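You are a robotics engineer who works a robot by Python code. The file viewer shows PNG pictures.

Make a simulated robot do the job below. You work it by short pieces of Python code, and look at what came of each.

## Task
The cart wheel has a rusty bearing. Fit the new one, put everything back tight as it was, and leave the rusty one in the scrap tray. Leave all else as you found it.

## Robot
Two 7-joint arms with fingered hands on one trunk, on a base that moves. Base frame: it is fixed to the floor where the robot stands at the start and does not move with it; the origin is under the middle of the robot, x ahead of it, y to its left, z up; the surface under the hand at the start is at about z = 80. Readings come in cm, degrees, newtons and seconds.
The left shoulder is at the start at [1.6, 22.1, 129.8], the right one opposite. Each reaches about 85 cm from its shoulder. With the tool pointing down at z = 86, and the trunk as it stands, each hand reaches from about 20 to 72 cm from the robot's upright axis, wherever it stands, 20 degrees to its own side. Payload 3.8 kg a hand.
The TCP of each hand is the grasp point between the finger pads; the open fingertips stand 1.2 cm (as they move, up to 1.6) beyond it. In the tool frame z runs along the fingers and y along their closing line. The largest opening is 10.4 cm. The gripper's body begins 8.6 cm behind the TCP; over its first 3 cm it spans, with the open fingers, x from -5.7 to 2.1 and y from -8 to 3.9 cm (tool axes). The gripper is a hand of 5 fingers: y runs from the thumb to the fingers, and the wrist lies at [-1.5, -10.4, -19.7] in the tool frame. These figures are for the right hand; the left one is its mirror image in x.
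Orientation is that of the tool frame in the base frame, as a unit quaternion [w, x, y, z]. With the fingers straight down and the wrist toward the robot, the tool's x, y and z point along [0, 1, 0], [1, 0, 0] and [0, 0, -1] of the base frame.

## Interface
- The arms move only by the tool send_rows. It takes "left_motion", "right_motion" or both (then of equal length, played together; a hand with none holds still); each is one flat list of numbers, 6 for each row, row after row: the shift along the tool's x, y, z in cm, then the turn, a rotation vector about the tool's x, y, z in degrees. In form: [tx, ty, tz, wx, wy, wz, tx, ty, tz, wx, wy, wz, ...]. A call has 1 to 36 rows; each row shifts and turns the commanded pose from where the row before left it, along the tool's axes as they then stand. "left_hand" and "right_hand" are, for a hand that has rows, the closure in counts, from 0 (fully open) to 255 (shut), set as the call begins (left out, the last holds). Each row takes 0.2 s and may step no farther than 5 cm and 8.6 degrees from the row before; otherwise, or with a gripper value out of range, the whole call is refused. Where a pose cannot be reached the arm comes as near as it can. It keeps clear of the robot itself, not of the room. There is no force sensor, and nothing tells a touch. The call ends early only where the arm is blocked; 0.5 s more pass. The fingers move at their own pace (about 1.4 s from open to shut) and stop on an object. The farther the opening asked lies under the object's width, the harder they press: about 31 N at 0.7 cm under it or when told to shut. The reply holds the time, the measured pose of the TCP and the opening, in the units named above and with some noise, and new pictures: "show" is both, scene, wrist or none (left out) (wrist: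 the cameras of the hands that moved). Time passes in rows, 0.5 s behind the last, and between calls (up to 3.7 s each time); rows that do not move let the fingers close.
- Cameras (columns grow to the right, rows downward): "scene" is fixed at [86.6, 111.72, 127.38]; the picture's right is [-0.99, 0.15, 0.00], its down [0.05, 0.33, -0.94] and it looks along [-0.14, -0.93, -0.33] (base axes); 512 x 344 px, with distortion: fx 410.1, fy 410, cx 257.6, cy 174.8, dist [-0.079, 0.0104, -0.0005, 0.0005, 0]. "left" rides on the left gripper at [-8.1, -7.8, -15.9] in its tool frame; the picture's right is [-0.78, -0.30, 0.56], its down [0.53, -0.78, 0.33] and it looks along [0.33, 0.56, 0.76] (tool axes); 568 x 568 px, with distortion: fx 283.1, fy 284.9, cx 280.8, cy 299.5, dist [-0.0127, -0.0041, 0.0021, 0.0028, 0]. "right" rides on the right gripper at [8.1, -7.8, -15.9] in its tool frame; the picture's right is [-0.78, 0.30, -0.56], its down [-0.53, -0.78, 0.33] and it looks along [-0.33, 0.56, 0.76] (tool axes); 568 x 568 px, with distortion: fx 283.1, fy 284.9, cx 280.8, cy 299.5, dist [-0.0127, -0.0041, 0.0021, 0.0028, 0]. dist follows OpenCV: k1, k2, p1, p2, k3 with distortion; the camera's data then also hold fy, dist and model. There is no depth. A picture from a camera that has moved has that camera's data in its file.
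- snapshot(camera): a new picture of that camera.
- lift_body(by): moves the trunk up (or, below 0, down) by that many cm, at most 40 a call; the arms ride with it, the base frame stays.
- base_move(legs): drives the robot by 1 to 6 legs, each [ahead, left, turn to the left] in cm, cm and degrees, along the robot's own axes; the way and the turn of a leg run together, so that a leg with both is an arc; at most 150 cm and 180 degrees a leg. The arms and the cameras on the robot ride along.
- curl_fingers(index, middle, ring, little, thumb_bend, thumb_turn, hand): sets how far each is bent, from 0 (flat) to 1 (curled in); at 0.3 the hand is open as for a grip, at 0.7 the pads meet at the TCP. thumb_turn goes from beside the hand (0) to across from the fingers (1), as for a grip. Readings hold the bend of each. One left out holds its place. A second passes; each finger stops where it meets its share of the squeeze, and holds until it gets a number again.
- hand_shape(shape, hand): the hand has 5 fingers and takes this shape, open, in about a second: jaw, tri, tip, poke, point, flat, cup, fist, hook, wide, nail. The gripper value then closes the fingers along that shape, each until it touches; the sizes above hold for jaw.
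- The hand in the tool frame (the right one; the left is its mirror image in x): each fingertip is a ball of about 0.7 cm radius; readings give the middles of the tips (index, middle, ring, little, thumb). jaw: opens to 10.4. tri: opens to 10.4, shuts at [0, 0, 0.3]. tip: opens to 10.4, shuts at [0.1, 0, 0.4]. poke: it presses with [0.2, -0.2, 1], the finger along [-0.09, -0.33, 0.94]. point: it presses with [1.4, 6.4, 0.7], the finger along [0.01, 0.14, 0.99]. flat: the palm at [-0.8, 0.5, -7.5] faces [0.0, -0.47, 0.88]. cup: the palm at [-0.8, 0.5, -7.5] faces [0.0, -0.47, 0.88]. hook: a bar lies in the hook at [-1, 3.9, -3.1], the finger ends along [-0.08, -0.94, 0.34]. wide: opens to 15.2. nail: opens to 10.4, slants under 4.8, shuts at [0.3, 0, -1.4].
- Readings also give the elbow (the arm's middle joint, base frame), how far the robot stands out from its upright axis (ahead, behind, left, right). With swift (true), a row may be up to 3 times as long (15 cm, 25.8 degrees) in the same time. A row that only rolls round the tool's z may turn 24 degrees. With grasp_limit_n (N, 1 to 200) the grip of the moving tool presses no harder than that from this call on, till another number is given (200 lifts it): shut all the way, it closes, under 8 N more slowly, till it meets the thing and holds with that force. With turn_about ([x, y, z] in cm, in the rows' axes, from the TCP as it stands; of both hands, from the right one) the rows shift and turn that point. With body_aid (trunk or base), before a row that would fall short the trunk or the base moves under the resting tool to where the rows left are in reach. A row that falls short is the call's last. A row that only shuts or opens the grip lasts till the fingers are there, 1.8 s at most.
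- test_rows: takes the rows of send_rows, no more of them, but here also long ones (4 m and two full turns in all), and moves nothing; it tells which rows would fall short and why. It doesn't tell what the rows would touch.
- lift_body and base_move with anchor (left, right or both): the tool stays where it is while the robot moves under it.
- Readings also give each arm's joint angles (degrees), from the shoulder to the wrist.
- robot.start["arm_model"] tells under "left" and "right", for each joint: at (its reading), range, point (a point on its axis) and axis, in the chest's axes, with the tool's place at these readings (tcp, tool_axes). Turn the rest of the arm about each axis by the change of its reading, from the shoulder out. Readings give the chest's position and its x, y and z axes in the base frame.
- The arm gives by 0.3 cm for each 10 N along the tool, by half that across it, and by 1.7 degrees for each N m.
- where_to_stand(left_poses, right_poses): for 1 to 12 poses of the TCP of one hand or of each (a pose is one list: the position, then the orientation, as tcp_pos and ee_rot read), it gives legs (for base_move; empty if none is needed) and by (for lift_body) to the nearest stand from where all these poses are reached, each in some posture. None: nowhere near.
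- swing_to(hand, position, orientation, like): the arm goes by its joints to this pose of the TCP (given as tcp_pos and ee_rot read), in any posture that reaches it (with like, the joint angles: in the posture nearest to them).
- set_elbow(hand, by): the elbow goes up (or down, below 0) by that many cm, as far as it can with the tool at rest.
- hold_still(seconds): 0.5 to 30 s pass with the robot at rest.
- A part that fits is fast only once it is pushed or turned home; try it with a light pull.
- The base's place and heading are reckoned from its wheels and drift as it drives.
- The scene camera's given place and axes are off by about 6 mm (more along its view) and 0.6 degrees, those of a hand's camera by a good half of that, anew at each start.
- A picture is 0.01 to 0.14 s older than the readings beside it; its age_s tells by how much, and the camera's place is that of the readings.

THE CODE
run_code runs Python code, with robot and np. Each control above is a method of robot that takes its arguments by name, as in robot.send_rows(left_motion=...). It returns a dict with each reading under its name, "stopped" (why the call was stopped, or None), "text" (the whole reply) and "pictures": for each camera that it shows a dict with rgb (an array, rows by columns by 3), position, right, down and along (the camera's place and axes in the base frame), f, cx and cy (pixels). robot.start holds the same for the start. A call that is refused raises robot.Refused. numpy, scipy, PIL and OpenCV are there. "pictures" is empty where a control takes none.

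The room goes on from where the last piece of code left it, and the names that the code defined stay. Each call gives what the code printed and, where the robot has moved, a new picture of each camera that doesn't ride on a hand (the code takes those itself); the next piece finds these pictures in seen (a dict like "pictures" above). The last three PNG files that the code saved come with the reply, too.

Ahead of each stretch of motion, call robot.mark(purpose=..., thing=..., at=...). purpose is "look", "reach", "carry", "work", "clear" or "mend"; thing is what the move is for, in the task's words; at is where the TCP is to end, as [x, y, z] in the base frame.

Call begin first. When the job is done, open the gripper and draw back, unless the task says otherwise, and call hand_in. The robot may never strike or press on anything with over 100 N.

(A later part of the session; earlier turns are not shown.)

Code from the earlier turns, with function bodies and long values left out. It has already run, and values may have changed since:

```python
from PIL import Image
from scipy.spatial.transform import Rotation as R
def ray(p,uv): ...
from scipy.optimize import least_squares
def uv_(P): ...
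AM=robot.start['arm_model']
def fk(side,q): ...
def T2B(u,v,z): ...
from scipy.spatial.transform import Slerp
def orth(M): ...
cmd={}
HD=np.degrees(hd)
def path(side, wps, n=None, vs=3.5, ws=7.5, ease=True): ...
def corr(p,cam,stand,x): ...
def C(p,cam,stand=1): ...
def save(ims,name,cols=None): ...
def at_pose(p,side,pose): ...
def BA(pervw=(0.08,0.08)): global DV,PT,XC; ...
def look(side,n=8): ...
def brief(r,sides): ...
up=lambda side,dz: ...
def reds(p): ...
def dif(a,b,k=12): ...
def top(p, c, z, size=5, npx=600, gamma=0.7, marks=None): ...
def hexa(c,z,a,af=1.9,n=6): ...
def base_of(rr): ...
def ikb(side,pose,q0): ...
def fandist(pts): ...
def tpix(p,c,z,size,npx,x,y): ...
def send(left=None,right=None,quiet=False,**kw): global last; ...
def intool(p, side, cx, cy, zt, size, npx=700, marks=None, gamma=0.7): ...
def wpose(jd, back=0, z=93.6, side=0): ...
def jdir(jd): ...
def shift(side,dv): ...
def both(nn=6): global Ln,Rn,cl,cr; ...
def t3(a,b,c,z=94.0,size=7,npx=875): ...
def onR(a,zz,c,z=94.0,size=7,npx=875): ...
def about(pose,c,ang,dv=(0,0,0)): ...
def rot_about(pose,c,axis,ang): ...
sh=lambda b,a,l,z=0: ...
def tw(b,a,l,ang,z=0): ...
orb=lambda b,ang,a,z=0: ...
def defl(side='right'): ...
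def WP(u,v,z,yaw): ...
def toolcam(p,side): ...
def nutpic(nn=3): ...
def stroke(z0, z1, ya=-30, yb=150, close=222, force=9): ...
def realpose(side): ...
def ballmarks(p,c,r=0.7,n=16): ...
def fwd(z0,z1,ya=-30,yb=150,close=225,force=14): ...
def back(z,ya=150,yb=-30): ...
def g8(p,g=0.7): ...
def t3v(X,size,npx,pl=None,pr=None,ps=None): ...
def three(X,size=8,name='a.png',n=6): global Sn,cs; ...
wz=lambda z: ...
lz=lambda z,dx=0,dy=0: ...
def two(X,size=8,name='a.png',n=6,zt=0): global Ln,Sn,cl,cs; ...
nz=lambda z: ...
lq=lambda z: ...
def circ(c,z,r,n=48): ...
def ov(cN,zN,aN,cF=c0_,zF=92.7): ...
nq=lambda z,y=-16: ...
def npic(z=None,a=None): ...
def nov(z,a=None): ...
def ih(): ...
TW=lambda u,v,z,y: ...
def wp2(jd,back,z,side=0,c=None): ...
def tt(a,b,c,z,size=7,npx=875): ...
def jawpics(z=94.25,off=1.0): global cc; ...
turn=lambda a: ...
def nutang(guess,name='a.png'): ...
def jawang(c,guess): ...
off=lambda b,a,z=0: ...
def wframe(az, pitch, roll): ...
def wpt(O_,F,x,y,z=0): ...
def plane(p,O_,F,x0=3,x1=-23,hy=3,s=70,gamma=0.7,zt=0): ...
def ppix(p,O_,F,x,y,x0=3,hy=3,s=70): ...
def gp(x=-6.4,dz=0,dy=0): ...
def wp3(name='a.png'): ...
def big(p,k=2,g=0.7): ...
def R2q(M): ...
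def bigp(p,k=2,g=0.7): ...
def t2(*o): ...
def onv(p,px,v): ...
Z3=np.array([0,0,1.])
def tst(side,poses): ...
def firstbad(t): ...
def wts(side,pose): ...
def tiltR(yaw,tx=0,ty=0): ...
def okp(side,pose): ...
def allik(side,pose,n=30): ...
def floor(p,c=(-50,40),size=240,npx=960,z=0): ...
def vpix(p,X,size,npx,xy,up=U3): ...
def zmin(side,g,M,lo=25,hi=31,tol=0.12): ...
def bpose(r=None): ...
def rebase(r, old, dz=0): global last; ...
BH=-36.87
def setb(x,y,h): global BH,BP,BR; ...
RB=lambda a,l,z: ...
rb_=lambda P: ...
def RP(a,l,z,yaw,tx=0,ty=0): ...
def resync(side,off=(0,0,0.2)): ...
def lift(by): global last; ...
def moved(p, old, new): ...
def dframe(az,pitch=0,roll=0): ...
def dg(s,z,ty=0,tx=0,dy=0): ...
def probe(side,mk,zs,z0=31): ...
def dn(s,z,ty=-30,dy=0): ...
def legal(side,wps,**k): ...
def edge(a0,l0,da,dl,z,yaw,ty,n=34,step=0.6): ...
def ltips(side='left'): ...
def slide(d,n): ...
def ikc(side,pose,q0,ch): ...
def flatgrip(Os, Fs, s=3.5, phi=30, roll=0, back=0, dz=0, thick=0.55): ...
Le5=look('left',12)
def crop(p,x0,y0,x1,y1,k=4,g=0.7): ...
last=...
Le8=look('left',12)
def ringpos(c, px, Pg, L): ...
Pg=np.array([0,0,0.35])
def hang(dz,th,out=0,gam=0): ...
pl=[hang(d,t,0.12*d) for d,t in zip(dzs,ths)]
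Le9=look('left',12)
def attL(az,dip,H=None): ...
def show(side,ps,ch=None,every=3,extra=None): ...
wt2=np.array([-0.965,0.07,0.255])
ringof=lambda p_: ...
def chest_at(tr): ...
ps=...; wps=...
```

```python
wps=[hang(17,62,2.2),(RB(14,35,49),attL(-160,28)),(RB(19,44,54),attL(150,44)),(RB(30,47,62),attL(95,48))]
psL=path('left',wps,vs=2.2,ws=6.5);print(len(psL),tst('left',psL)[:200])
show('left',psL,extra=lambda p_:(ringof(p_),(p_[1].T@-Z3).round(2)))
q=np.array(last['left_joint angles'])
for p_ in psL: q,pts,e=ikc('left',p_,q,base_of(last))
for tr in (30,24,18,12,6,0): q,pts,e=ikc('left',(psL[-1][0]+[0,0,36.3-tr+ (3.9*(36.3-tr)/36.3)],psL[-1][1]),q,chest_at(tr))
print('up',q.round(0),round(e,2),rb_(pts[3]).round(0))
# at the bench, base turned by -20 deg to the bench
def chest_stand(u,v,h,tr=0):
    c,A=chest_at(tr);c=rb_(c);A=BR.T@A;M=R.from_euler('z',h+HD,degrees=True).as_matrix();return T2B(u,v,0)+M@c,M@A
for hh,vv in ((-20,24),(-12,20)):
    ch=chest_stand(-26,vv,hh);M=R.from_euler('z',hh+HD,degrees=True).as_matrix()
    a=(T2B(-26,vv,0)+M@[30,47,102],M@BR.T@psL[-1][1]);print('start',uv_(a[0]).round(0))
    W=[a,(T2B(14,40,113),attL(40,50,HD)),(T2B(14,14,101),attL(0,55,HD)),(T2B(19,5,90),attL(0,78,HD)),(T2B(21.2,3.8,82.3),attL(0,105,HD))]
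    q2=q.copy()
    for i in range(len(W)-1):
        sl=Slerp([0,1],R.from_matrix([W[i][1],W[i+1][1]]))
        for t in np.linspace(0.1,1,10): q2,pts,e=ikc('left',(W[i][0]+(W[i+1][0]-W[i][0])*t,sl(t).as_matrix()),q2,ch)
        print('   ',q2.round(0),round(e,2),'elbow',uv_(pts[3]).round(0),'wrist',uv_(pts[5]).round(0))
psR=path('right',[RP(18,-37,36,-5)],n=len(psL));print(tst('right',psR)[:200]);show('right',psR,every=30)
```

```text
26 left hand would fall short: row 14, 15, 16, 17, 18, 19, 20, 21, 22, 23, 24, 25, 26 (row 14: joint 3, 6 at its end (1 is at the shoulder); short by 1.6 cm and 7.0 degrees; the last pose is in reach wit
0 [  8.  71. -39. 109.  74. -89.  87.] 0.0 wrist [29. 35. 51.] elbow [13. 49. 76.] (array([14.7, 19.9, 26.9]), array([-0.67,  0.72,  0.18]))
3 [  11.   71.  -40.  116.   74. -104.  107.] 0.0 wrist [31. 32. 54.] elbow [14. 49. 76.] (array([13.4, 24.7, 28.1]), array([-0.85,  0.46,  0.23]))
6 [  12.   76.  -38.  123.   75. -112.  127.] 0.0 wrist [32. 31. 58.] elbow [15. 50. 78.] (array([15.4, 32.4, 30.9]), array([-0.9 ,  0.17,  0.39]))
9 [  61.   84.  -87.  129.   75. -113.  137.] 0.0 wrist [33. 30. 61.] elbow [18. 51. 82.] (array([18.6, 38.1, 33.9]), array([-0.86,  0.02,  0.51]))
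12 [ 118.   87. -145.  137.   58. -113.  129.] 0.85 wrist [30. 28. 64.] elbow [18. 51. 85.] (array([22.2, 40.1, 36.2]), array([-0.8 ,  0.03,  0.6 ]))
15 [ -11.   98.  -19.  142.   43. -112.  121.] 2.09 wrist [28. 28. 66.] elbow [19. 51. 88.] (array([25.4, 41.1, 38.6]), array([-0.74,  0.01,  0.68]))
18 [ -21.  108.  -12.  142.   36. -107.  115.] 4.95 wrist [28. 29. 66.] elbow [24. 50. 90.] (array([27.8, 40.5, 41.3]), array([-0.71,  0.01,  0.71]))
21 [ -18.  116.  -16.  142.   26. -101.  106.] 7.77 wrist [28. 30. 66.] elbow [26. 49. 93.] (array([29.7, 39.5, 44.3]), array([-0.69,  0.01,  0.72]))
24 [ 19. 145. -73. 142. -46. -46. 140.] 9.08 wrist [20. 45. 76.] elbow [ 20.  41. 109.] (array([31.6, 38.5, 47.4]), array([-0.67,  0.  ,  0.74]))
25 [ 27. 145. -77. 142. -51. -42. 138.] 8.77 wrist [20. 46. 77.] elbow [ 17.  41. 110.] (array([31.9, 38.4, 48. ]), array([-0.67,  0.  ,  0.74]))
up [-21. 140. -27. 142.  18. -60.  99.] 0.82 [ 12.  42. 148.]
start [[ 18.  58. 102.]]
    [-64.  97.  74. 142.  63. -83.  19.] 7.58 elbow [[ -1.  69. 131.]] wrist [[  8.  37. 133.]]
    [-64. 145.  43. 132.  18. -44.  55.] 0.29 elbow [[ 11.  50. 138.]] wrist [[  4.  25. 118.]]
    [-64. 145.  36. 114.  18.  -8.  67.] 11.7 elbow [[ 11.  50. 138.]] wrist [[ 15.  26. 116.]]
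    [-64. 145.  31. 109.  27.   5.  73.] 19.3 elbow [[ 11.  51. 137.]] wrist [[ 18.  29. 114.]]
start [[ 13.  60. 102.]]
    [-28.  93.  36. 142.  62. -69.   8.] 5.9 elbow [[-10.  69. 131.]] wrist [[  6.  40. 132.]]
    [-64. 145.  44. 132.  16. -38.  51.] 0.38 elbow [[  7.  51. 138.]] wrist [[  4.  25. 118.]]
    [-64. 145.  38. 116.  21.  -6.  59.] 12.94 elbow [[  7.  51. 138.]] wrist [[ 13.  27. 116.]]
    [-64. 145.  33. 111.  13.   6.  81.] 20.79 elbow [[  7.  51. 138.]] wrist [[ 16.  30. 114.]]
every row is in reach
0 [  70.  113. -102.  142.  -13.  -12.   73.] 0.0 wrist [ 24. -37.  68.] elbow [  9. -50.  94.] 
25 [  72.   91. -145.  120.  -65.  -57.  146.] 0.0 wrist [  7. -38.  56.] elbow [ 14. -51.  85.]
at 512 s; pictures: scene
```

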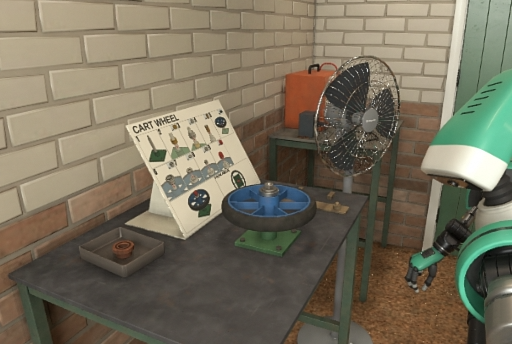

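```python
WR={'left':np.array([1.5,-10.4,-19.7]),'right':np.array([-1.5,-10.4,-19.7])}
def byw(side,a,l,z,M): return (RB(a,l,z)-M@WR[side],M)
def ikc(side,pose,q0,ch,cen=0.0):
    c,A=ch;m=AM[side];lo,hi=np.array(m['range']).T
    def r_(q):
        p,Rm,_=fk(side,q);bar=np.maximum(0,np.abs(q-(lo+hi)/2)-(hi-lo)/2+25)
        return np.r_[A@p+c-pose[0],20*R.from_matrix(orth(A@Rm)@pose[1].T).as_rotvec(),0.002*(q-q0),0.0012*bar]
    s=least_squares(r_,np.clip(q0,lo+2.1,hi-2.1),bounds=(lo+2,hi-2));pts=np.array(fk(side,s.x)[2])@A.T+c
    return s.x,pts,np.linalg.norm(s.fun[:6])
wps=[hang(16.2,58,3),byw('left',27,41,53,attL(-150,30)),byw('left',20,47,51,attL(-185,46)),byw('left',16,45,50,attL(120,50)),byw('left',16,40,53,attL(60,50))]
psL=path('left',wps,vs=2.2,ws=6.8);print(len(psL),tst('left',psL)[:200])
show('left',psL,every=2,extra=lambda p_:(ringof(p_),round(float(np.hypot(*ringof(p_)[:2])),1),(p_[1].T@-Z3).round(2),rb_(p_[0]).round(0)))
```

```text
35 every row is in reach
0 [  8.  71. -39. 110.  75. -89.  87.] 0.0 wrist [29. 35. 51.] elbow [13. 49. 76.] (array([14.8, 20.1, 27.1]), 25.0, array([-0.67,  0.72,  0.18]), array([11., 31., 39.]))
2 [ 10.  73. -40. 114.  75. -98. 100.] 0.0 wrist [31. 34. 54.] elbow [14. 50. 77.] (array([14.1, 23.8, 27.9]), 27.7, array([-0.8 ,  0.55,  0.22]), array([11., 32., 42.]))
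4 [ 10.  76. -41. 114.  75. -99. 111.] 0.0 wrist [30. 35. 54.] elbow [14. 50. 78.] (array([13.7, 29.8, 26.6]), 32.8, array([-0.88,  0.37,  0.31]), array([11., 34., 42.]))
6 [  7.  81. -42. 112.  75. -95. 120.] 0.0 wrist [28. 38. 53.] elbow [15. 51. 81.] (array([12.1, 37.6, 25.8]), 39.5, array([-0.89,  0.18,  0.41]), array([ 9., 38., 42.]))
8 [  5.  84. -43. 109.  75. -93. 127.] 0.0 wrist [27. 41. 53.] elbow [15. 51. 82.] (array([10.6, 45.2, 25.8]), 46.4, array([-0.86,  0.  ,  0.51]), array([ 8., 42., 42.]))
10 [  3.  88. -45. 109.  67. -87. 125.] 0.0 wrist [25. 42. 53.] elbow [15. 51. 83.] (array([11.4, 49.2, 25. ]), 50.5, array([-0.83,  0.02,  0.56]), array([ 7., 47., 41.]))
12 [  1.  89. -47. 106.  57. -80. 122.] 0.0 wrist [23. 45. 53.] elbow [15. 51. 84.] (array([12.5, 53.6, 23.6]), 55.0, array([-0.79,  0.02,  0.62]), array([ 7., 51., 39.]))
14 [ -0.  88. -49. 102.  47. -74. 121.] 0.0 wrist [21. 46. 52.] elbow [15. 51. 84.] (array([14.2, 57.1, 22.2]), 58.8, array([-0.74,  0.02,  0.67]), array([ 7., 56., 37.]))
16 [ -1.  87. -49. 101.  37. -71. 123.] 0.0 wrist [20. 47. 51.] elbow [15. 51. 83.] (array([16.7, 58.9, 21.4]), 61.2, array([-0.7 ,  0.  ,  0.72]), array([ 8., 58., 36.]))
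18 [ -1.  86. -50. 101.  24. -70. 120.] 0.0 wrist [19. 46. 51.] elbow [15. 51. 83.] (array([19.3, 58.2, 20.9]), 61.3, array([-0.68,  0.01,  0.73]), array([11., 60., 35.]))
20 [ -1.  85. -51. 101.  11. -69. 118.] 0.0 wrist [19. 46. 50.] elbow [14. 51. 82.] (array([22. , 57.1, 20.5]), 61.2, array([-0.67,  0.01,  0.74]), array([14., 61., 35.]))
22 [ -1.  85. -52. 101.  -1. -68. 116.] 0.0 wrist [18. 45. 50.] elbow [14. 51. 82.] (array([24.1, 55.5, 20.2]), 60.5, array([-0.66,  0.01,  0.75]), array([17., 61., 34.]))
24 [ -2.  85. -54. 102. -15. -66. 116.] 0.0 wrist [16. 45. 50.] elbow [14. 51. 82.] (array([24.9, 53.1, 20.2]), 58.6, array([-0.64,  0.  ,  0.76]), array([19., 60., 34.]))
26 [ -4.  85. -56. 103. -28. -67. 115.] 0.0 wrist [14. 44. 50.] elbow [14. 51. 82.] (array([24.6, 50. , 20.3]), 55.7, array([-0.64,  0.  ,  0.77]), array([21., 58., 34.]))
28 [ -4.  85. -57. 105. -40. -67. 112.] 0.0 wrist [13. 43. 51.] elbow [14. 51. 83.] (array([24.7, 46.5, 20.8]), 52.7, array([-0.64,  0.  ,  0.77]), array([23., 56., 34.]))
30 [ -4.  86. -57. 108. -50. -66. 106.] 0.0 wrist [13. 42. 51.] elbow [14. 51. 83.] (array([25.2, 42.6, 21.5]), 49.5, array([-0.64,  0.  ,  0.77]), array([25., 52., 35.]))
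32 [ -3.  88. -57. 112. -58. -63. 100.] 0.0 wrist [15. 41. 52.] elbow [14. 51. 83.] (array([26.2, 38.7, 22.5]), 46.7, array([-0.64,  0.  ,  0.77]), array([29., 48., 36.]))
34 [ -2.  89. -56. 114. -63. -59.  96.] 0.0 wrist [16. 40. 53.] elbow [15. 51. 84.] (array([27.1, 36.2, 23.2]), 45.2, array([-0.64,  0.  ,  0.77]), array([31., 45., 37.]))
at 512 s; pictures: scene
```

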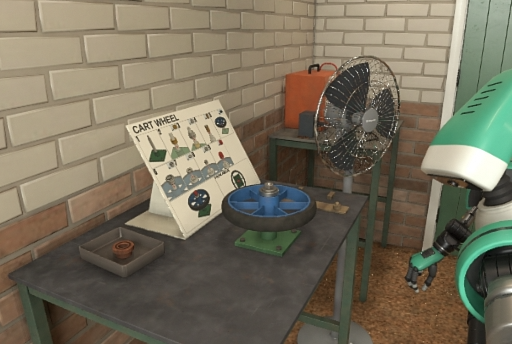

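```python
wps=[hang(17.6,58,3),byw('left',27,41,55,attL(-150,30)),byw('left',20,47,52,attL(-185,46)),byw('left',17,44,51,attL(120,50)),byw('left',19,38,54,attL(65,50))]
psL=path('left',wps,vs=2.2,ws=6.8);print(len(psL),tst('left',psL)[:200])
print([ (round(float(np.hypot(*ringof(p_)[:2])),1),float(ringof(p_)[2])) for p_ in psL[:6]])
q=np.array(last['left_joint angles'])
for p_ in psL: q,pts,e=ikc('left',p_,q,base_of(last))
print(q.round(0))
for tr in (30,24,18,12,6,0): q,pts,e=ikc('left',(psL[-1][0]+[0,0,36.3-tr],psL[-1][1]),q,chest_at(tr))
print('up',q.round(0),round(e,2),rb_(pts[3]).round(0))
def sim(side,W,q2,ch,f=rb_):
    for i in range(len(W)-1):
        sl=Slerp([0,1],R.from_matrix([W[i][1],W[i+1][1]]))
        for t in np.linspace(0.1,1,10): q2,pts,e=ikc(side,(W[i][0]+(W[i+1][0]-W[i][0])*t,sl(t).as_matrix()),q2,ch)
        print('   ',q2.round(0),round(e,2),'elbow',np.round(f(pts[3])).ravel(),'wrist',np.round(f(pts[5])).ravel())
    return q2
a=(psL[-1][0]+[0,0,36.3],psL[-1][1]);b=(RB(44,4,100),attL(20,55))
q=sim('left',[a,byw('left',30,26,105,attL(45,60)),b],q,chest_at(0))
hh=-20;ch=chest_stand(-26,24,hh);M=R.from_euler('z',hh+HD,degrees=True).as_matrix()
a=(T2B(-26,24,0)+M@rb_(b[0]),M@BR.T@b[1]);print(uv_(a[0]))
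sim('left',[a,(T2B(19,5,90),attL(0,78,HD)),(T2B(21.2,3.8,82.3),attL(0,105,HD))],q,ch,uv_)
for tg in (RP(18,-37,36,-5),RP(24,-36,38,20),RP(22,-34,36,40)):
    psR=path('right',[tg],n=len(psL));print(tst('right',psR)[:200]);show('right',psR,every=40)
```

```text
35 every row is in reach
[(25.0, 27.4), (26.2, 28.7), (27.7, 29.3), (30.1, 28.6), (33.0, 28.0), (36.3, 27.7)]
[ -1.  89. -52. 118. -53. -59.  90.]
up [ -1.  70. -59.  97. -41. -41.  73.] 0.0 [  3.  49. 117.]
    [ 27.  67. -63. 117.   9. -41.  22.] 0.0 elbow [  9.  48. 118.] wrist [ 30.  26. 105.]
    [ 47.  45. -68. 126.  25. -60.  -2.] 0.0 elbow [ 19.  41. 114.] wrist [ 31.  10. 117.]
[[ 16.71455589  12.70988418 100.        ]]
    [ 49.  27. -69.  90.  51. -50. -16.] 0.0 elbow [  7.  47. 112.] wrist [ 16.  15. 110.]
    [ 52.   5. -59.  37.  87. -59. -54.] 0.0 elbow [  6.  36. 112.] wrist [ 28.  14. 101.]
every row is in reach
0 [  69.  113. -101.  142.  -13.  -12.   73.] 0.0 wrist [ 24. -37.  68.] elbow [  9. -50.  94.] 
34 [  57.   91. -130.  120.  -65.  -58.  146.] 0.0 wrist [  7. -38.  56.] elbow [ 14. -51.  85.] 
every row is in reach
0 [  69.  113. -100.  142.  -12.  -12.   73.] 0.0 wrist [ 25. -37.  68.] elbow [  9. -50.  94.] 
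34 [  84.  104. -138.  122.  -82.  -26.  137.] 0.0 wrist [ 15. -41.  58.] elbow [ 10. -51.  89.] 
every row is in reach
0 [  69.  113. -100.  142.  -12.  -12.   72.] 0.0 wrist [ 25. -37.  68.] elbow [  9. -50.  94.] 
34 [  78.   98. -134.  117.   76.   23.  -36.] 0.0 wrist [ 15. -42.  56.] elbow [ 12. -51.  87.]
at 512 s; pictures: scene
```

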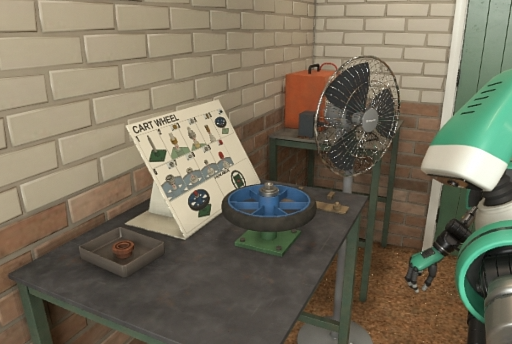

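```python
robot.mark(purpose='mend',thing='wrench',at=[float(x) for x in psL[-1][0]])
send(left=psL[:14])
Lg1=look('left',8)
ok=last['left_grip_width']<0.4
def ringpx(p): return crop(p,230,210,568,400)
save([ringpx(Le9),ringpx(Lg1)],'b.png',1)
Image.fromarray(bigp(Lg1)).save('a.png')
```

```text
left t 514.8 cmd [47.32 92.91 39.29] yaw 94.9 w 0.21 q [-3.8, 92.7, -45.0, 106.9, 53.9, -75.3, 122.2] stop None
   read [ 0.57 -0.15  0.29] [ 0.14  0.02 -0.33] fk [ 0.52 -0.    0.31] [ 0.03  0.06 -0.37] cam [ 0.46 -0.13  0.27] [ 0.1   0.04 -0.37] chest [19.07, 46.88, 89.37]
   tips [[-0.82, 0.78, 0.46], [1.26, 0.49, 0.26], [2.54, -0.4, -6.6], [3.68, -0.56, -6.98], [-0.07, -0.81, 0.31]]
at 515 s; pictures: scene, b.png, a.png
```

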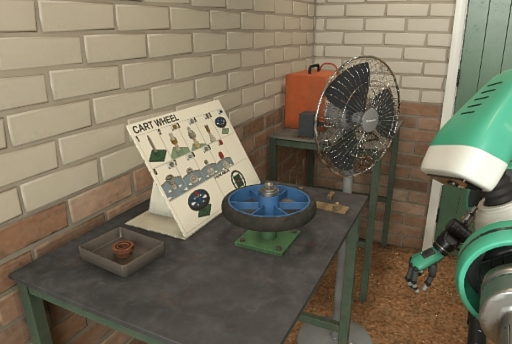

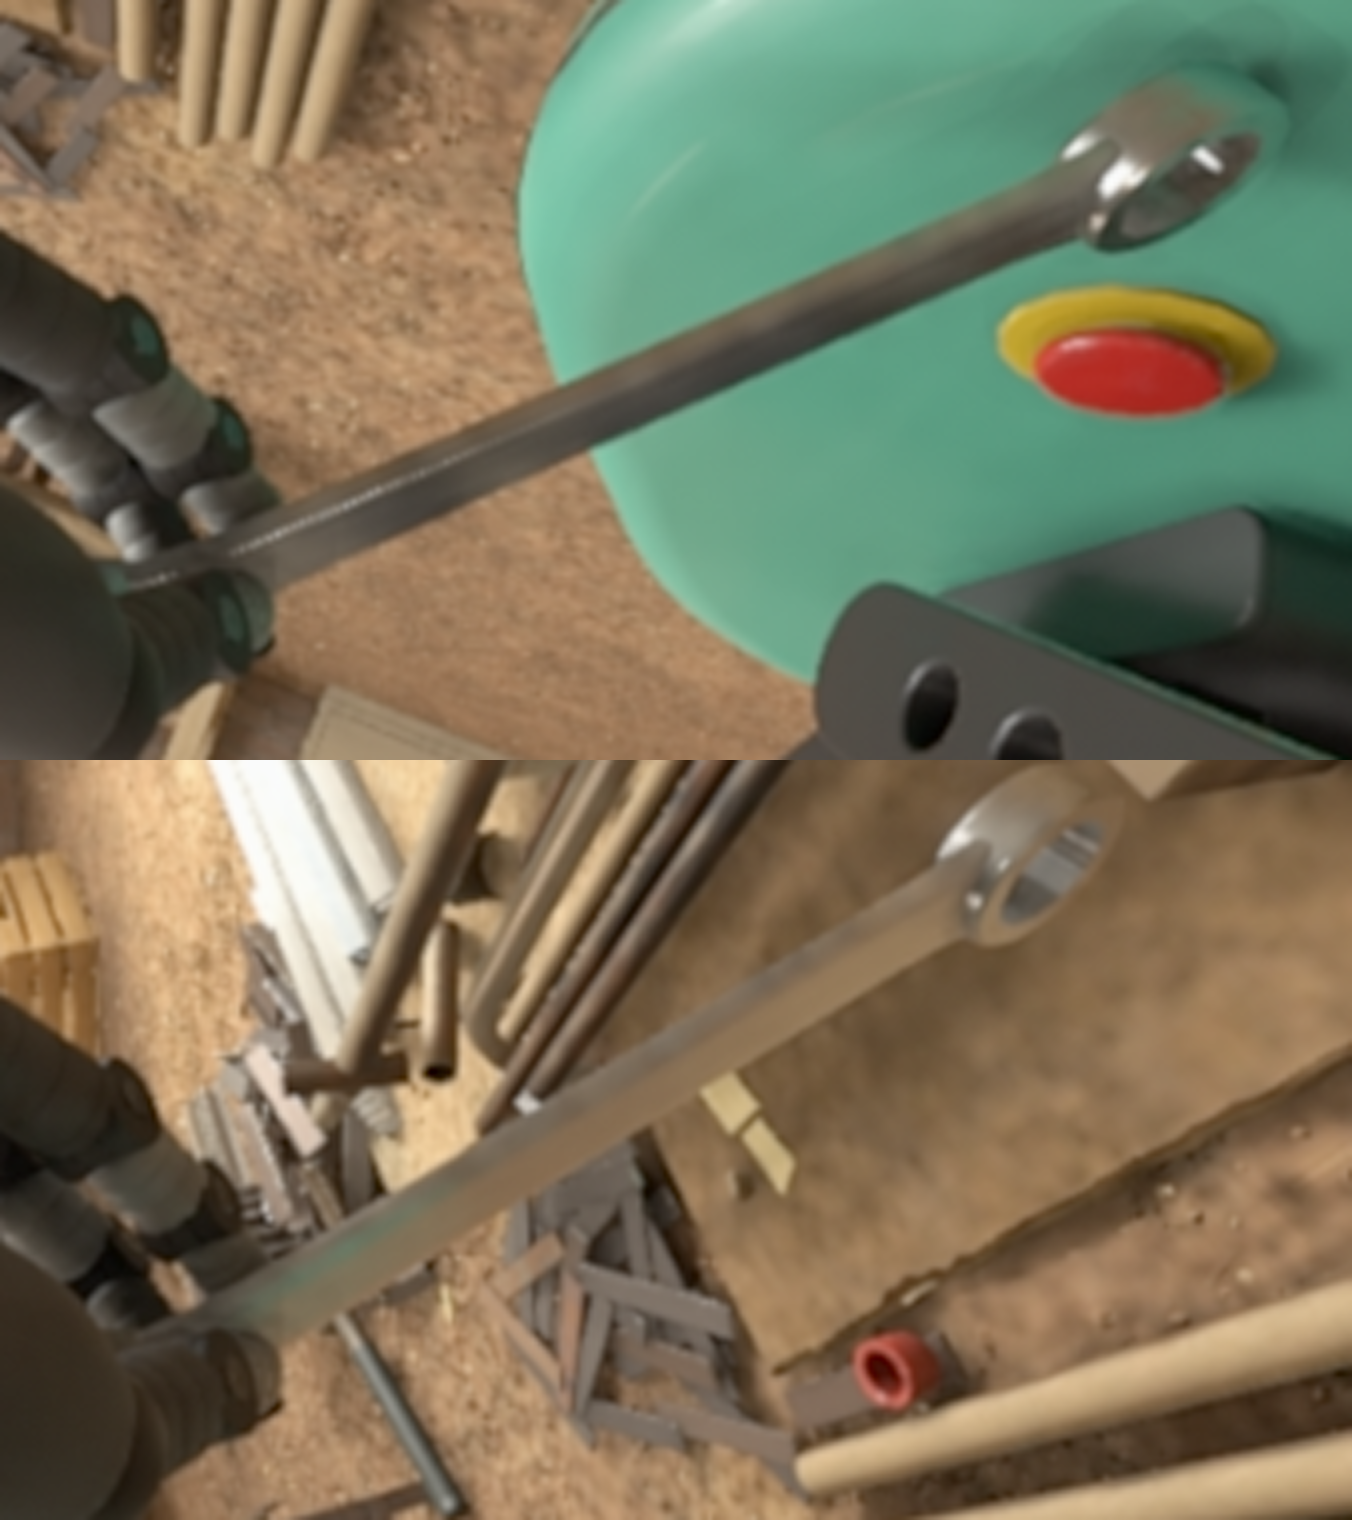

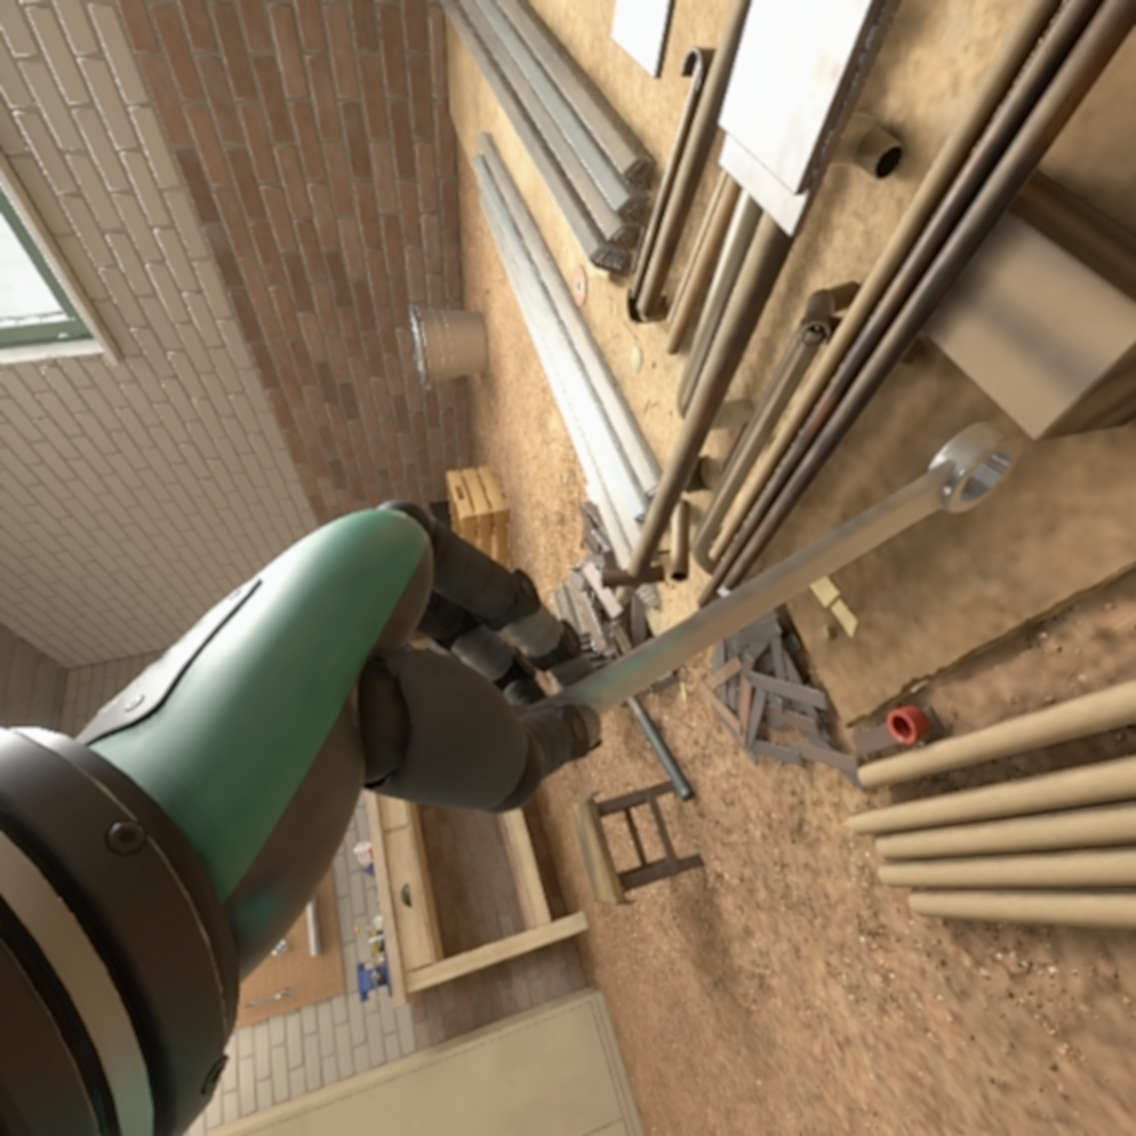

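```python
def toolcam(p,side): return corr(at_pose(p,side,(np.zeros(3),np.eye(3))),side,1,XC)
def ringfit(p,px,L=16.5):
    c=toolcam(p,'left');d=ray(c,px);d=d/np.linalg.norm(d);o=c['position']-Pg;b=o@d;q=b*b-(o@o-L*L)
    X=c['position']+d*(-b+np.sqrt(q));w=(X-Pg)/L;return X,w
def wview(p,w,s=70):
    # the picture on the wrench's plane in the tool frame
    c=toolcam(p,'left');x=-w;n=np.array([0,1,0.])-w*w[1];n/=np.linalg.norm(n);F=np.column_stack([x,np.cross(n,x),n])
    return plane(c,Pg+3.3*x-0.25*n,F,3,-23,3.5,s),F
ims=[]
for p,px in ((Le5,(1243,182)),(Le8,(1165,158)),(Le9,(1188,185)),(Lg1,(1053,872-760))):
    uv=(230+px[0]/4-0.38,210+px[1]/4-0.38);X,w=ringfit(p,uv)
    w=(X+[0,0.55,0]-Pg);w/=np.linalg.norm(w)
    print(X.round(2),'tilt',np.degrees(np.arcsin(w[1])).round(1),'phi',np.degrees(np.arctan2(w[2],-w[0])).round(1));ims.append(wview(p,w)[0])
save(ims,'a.png',1)
save([crop(x,235,310,335,400,8,0.5) for x in (Le8,Lg1)],'b.png')
```

```text
[-15.99  -1.06   4.3 ] tilt -1.8 phi 13.9
[-15.81   0.14   5.08] tilt 2.4 phi 16.6
[-15.78  -0.39   5.16] tilt 0.5 phi 17.0
[-15.43   2.12   5.8 ] tilt 9.3 phi 19.4
at 515 s; pictures: a.png, b.png
```

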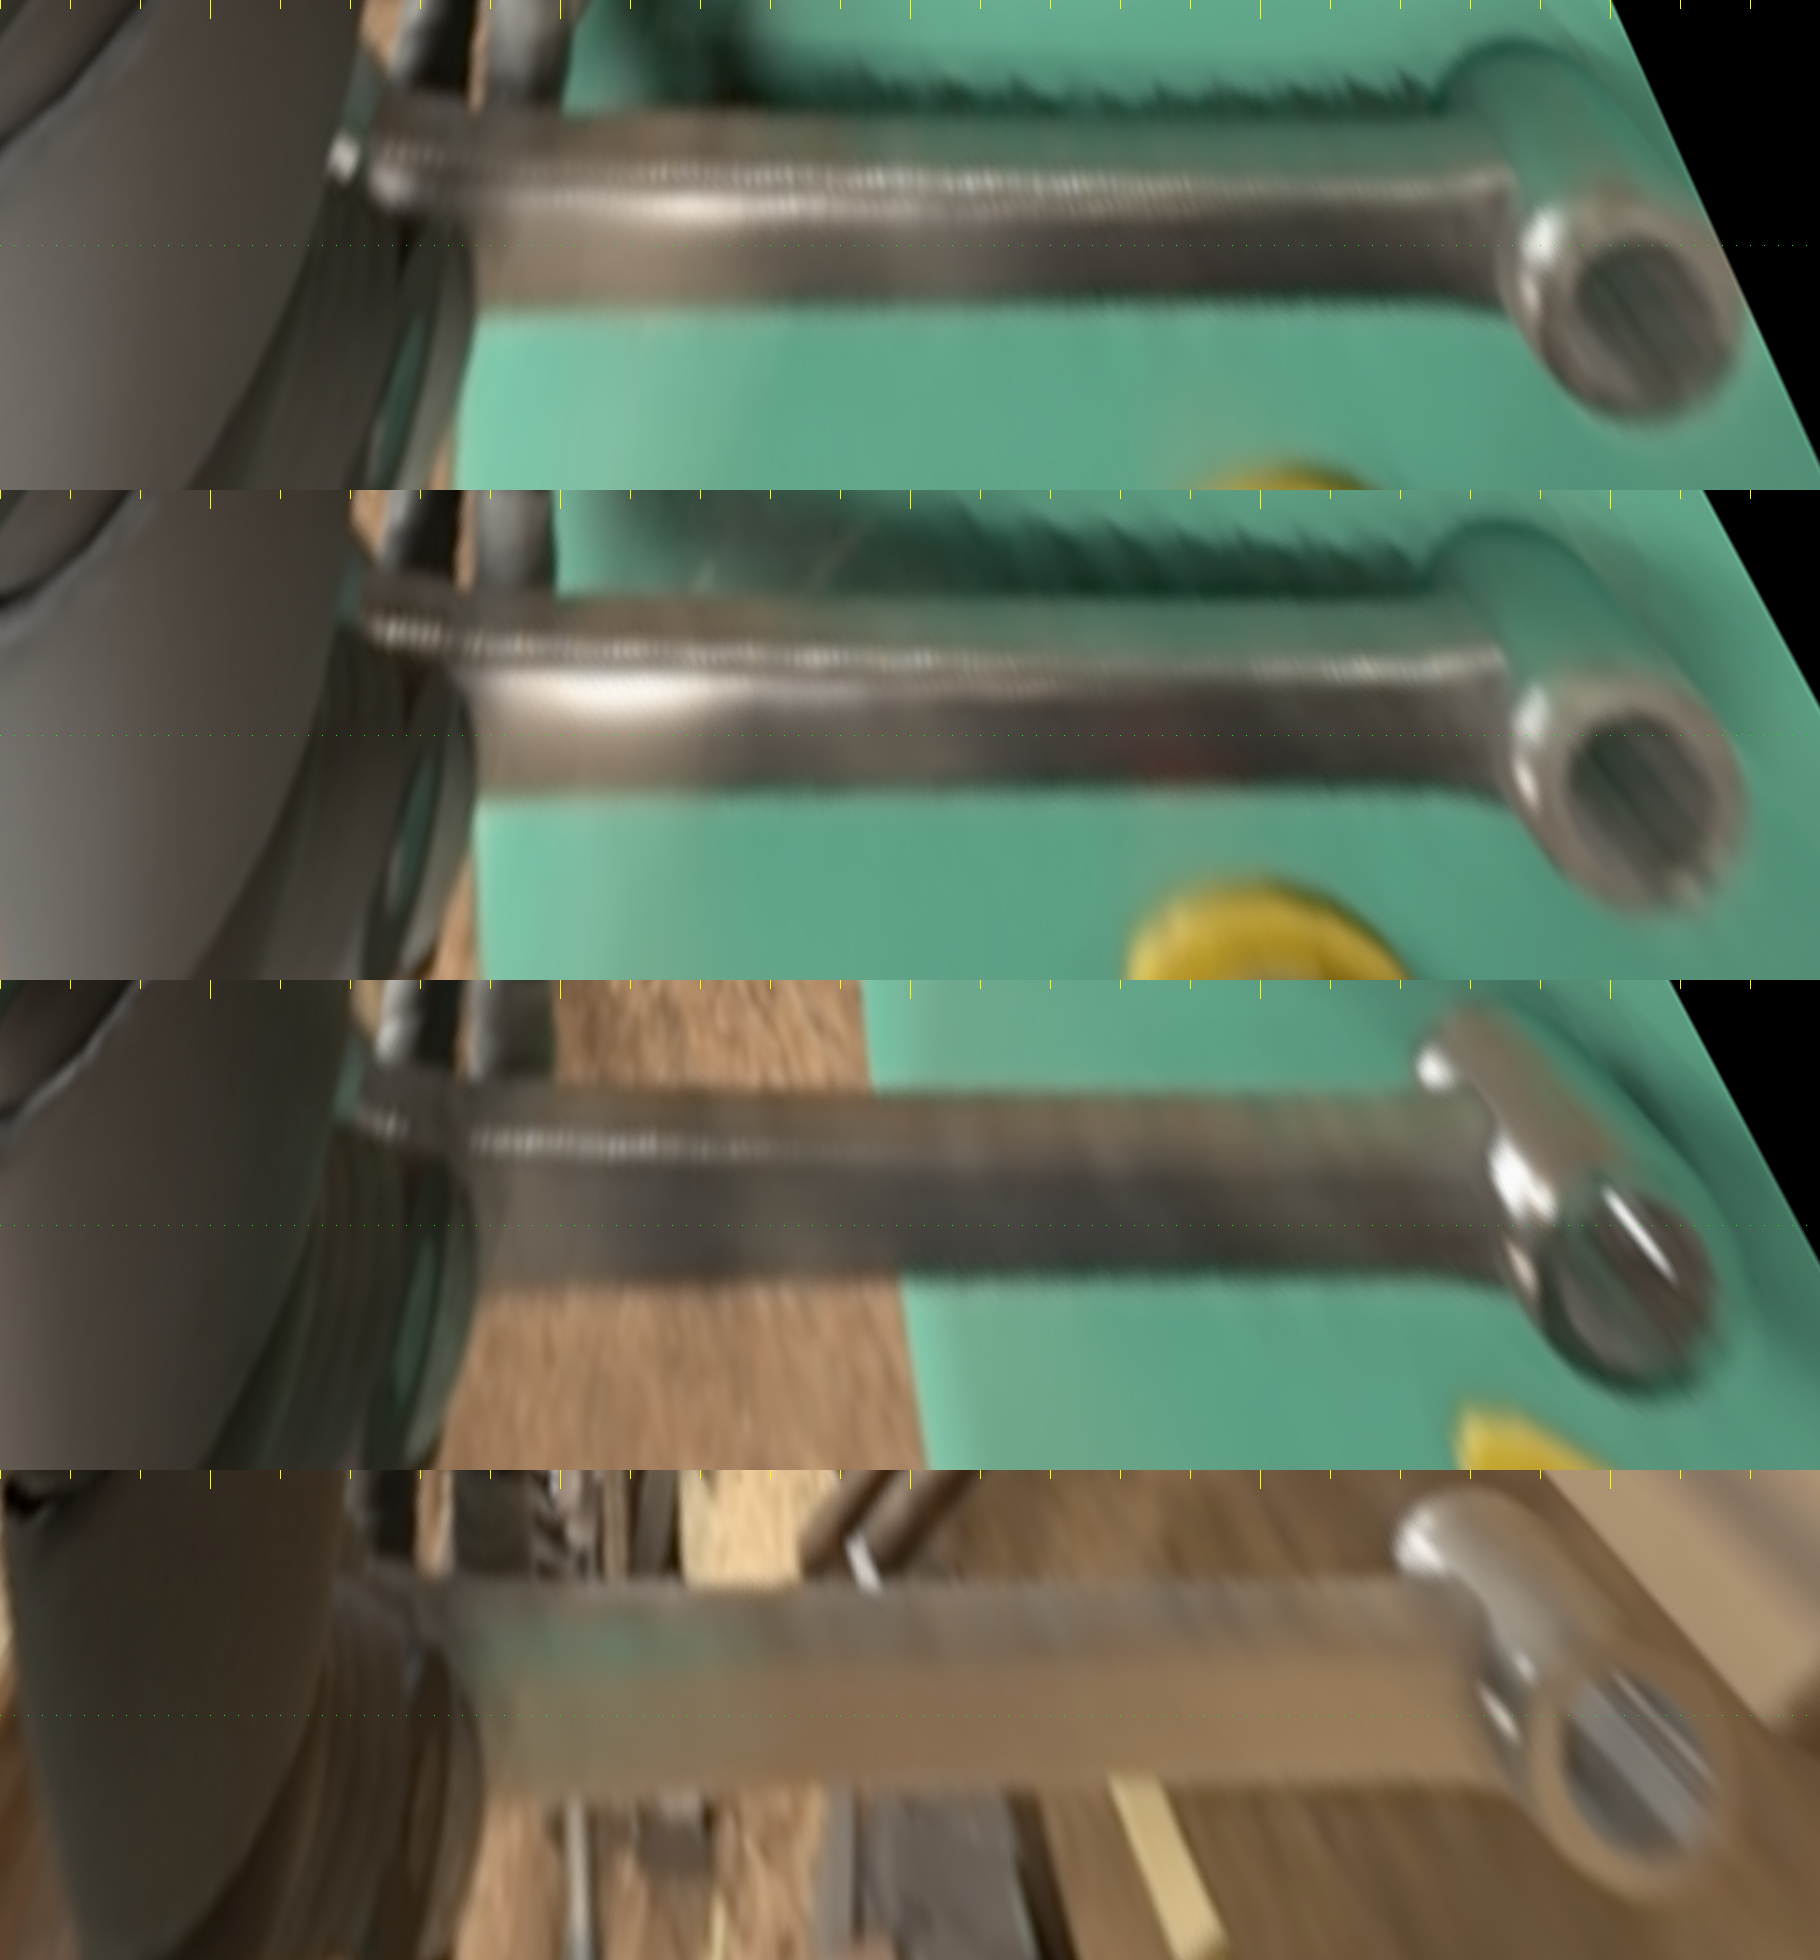

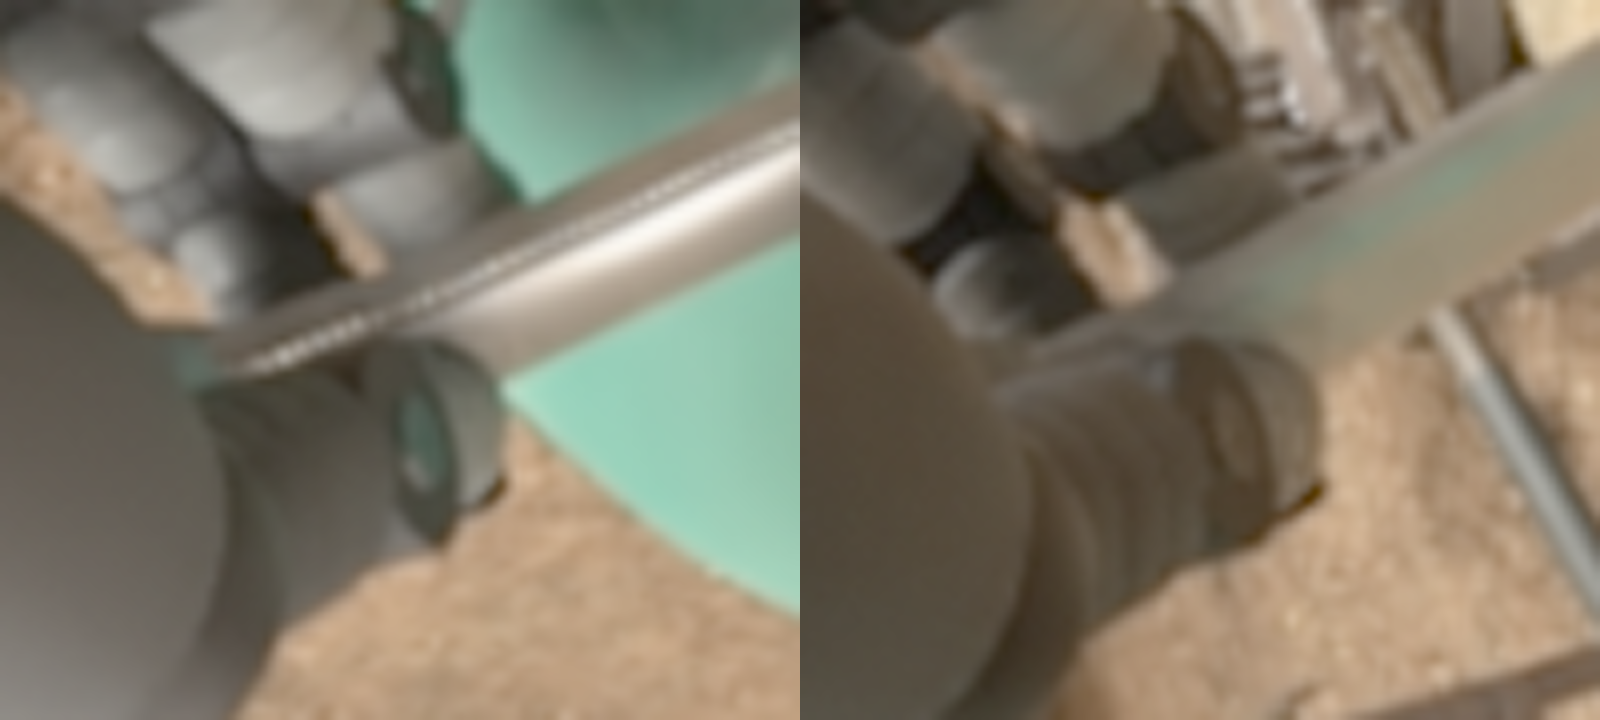

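```python
send(left=psL[14:])
Lg2=look('left',6)
robot.mark(purpose='mend',thing='wrench',at=[float(x) for x in cmd['left'][0]+[0,0,36.3]])
lift(36.3)
print(last['left_fingertips'],last['left_grip_width'])
Lg3=look('left',6)
save([ringpx(Lg1),ringpx(Lg2),ringpx(Lg3)],'b.png',1)
Image.fromarray(bigp(Lg3)).save('a.png')
```

```text
left t 519.9 cmd [62.7  69.02 37.94] yaw -27.6 w 0.03 q [-4.3, 89.2, -47.7, 118.2, -52.9, -59.0, 90.2] stop None
   read [ 0.61 -0.25  0.2 ] [-0.01 -0.38 -0.1 ] fk [ 0.58 -0.17  0.33] [-0.11 -0.48 -0.14] cam [ 0.4  -0.2   0.27] [-0.06 -0.39 -0.16] chest [19.07, 46.87, 89.37]
   tips [[-0.73, 0.56, 0.35], [0.89, 0.69, 0.42], [2.54, -0.4, -6.6], [3.68, -0.56, -6.98], [0.14, -0.74, 0.3]]
['time_s: 525.1', 'trunk travel left (down, up): [-36.6, 9.0]', 'robot x, y, heading: [9.65, 53.76, -36.8]', 'stands out: [38.5, 36.8, 55.0, 57.7]', 'chest position: [7.83, 55.35, 129.53]', 'chest axes: [[0.7995, -0.6002, -0.0235], [0.6004, 0.7997, -0.0002], [0.0189, -0.014, 0.9997]]'] None
left [-0.3  0.3 35.9] [33.5 44.2 74. ] [-15.1, 64.6, -39.1, 96.5, -41.0, -36.0, 63.9] elbow [ -0.  48. 115.]
right [-0.   0.1 36. ] [ 33.  -30.   84.5] [24.2, 86.9, -69.4, 118.4, 37.5, -17.0, 31.3] elbow [  4. -51. 126.]
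[[-0.73, 0.56, 0.35], [1.03, 0.58, 0.45], [2.54, -0.4, -6.6], [3.68, -0.56, -6.98], [0.08, -0.84, 0.33]] 0.04
at 525 s; pictures: scene, a.png
```

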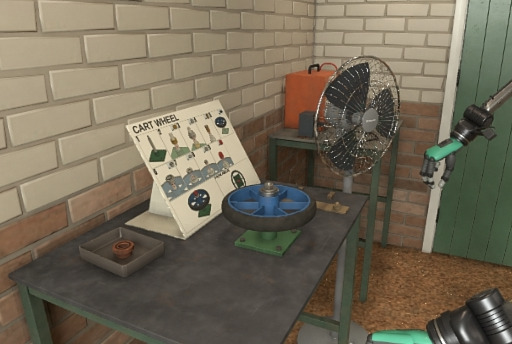

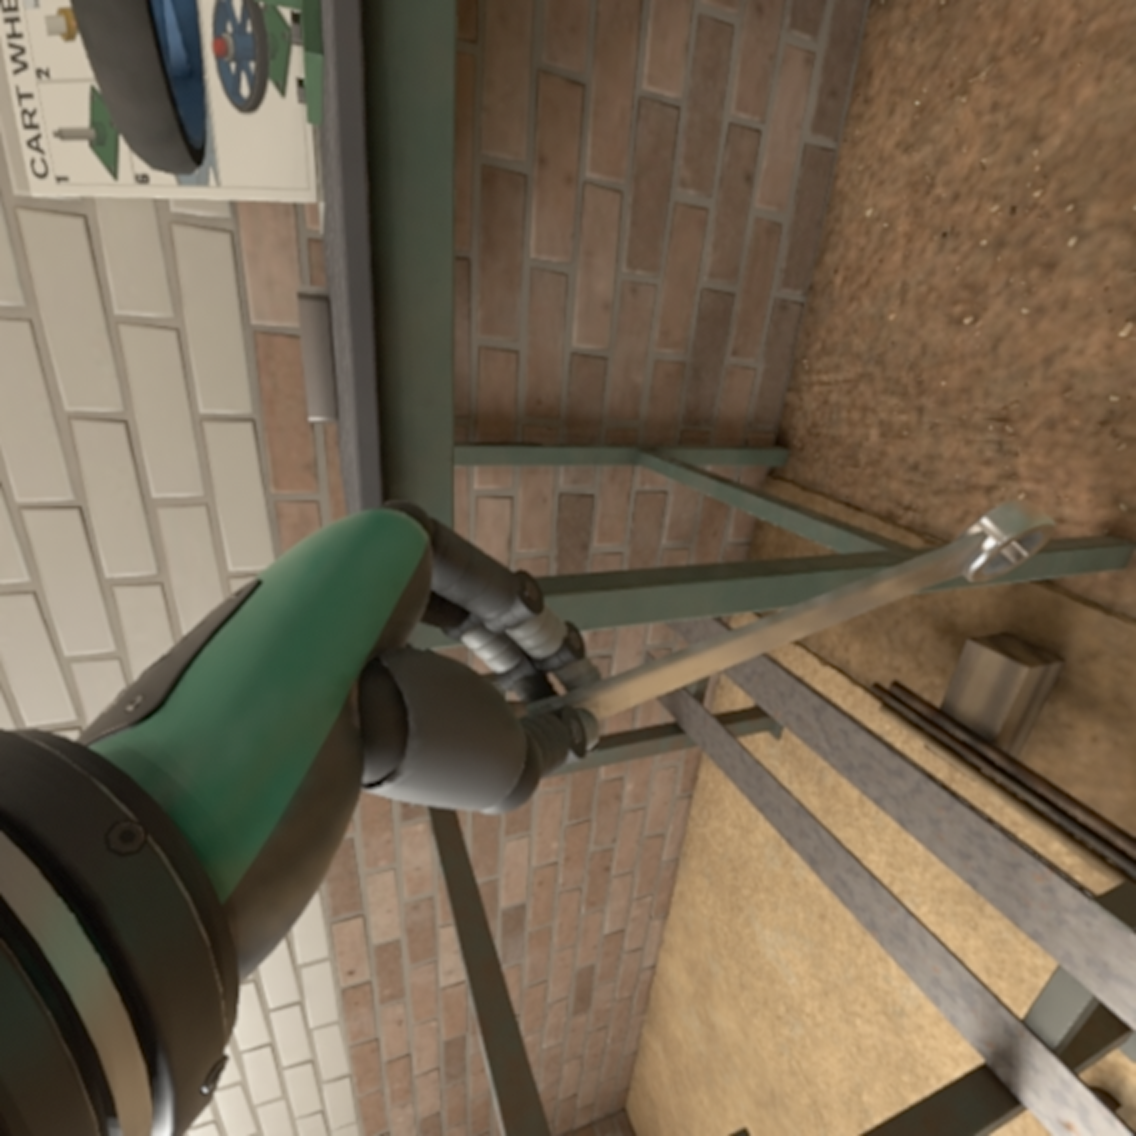

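```python
ims=[]
def fitw(p,uv):
    X,w=ringfit(p,uv);w=(X+[0,0.55,0]-Pg);w/=np.linalg.norm(w)
    print(X.round(2),'tilt',np.degrees(np.arcsin(w[1])).round(1),'phi',np.degrees(np.arctan2(w[2],-w[0])).round(1));return w
w3=fitw(Lg3,(1015/2-.25,552/2-.25))
save([wview(Lg1,fitw(Lg1,(230+1053/4-.38,210+112/4-.38)))[0],wview(Lg3,w3)[0]],'c.png',1)
save([ringpx(Lg2),ringpx(Lg3)],'b.png',1)
```

```text
[-14.88  -0.15   7.48] tilt 1.4 phi 25.6
[-15.43   2.12   5.8 ] tilt 9.3 phi 19.4
at 525 s; pictures: c.png, b.png
```

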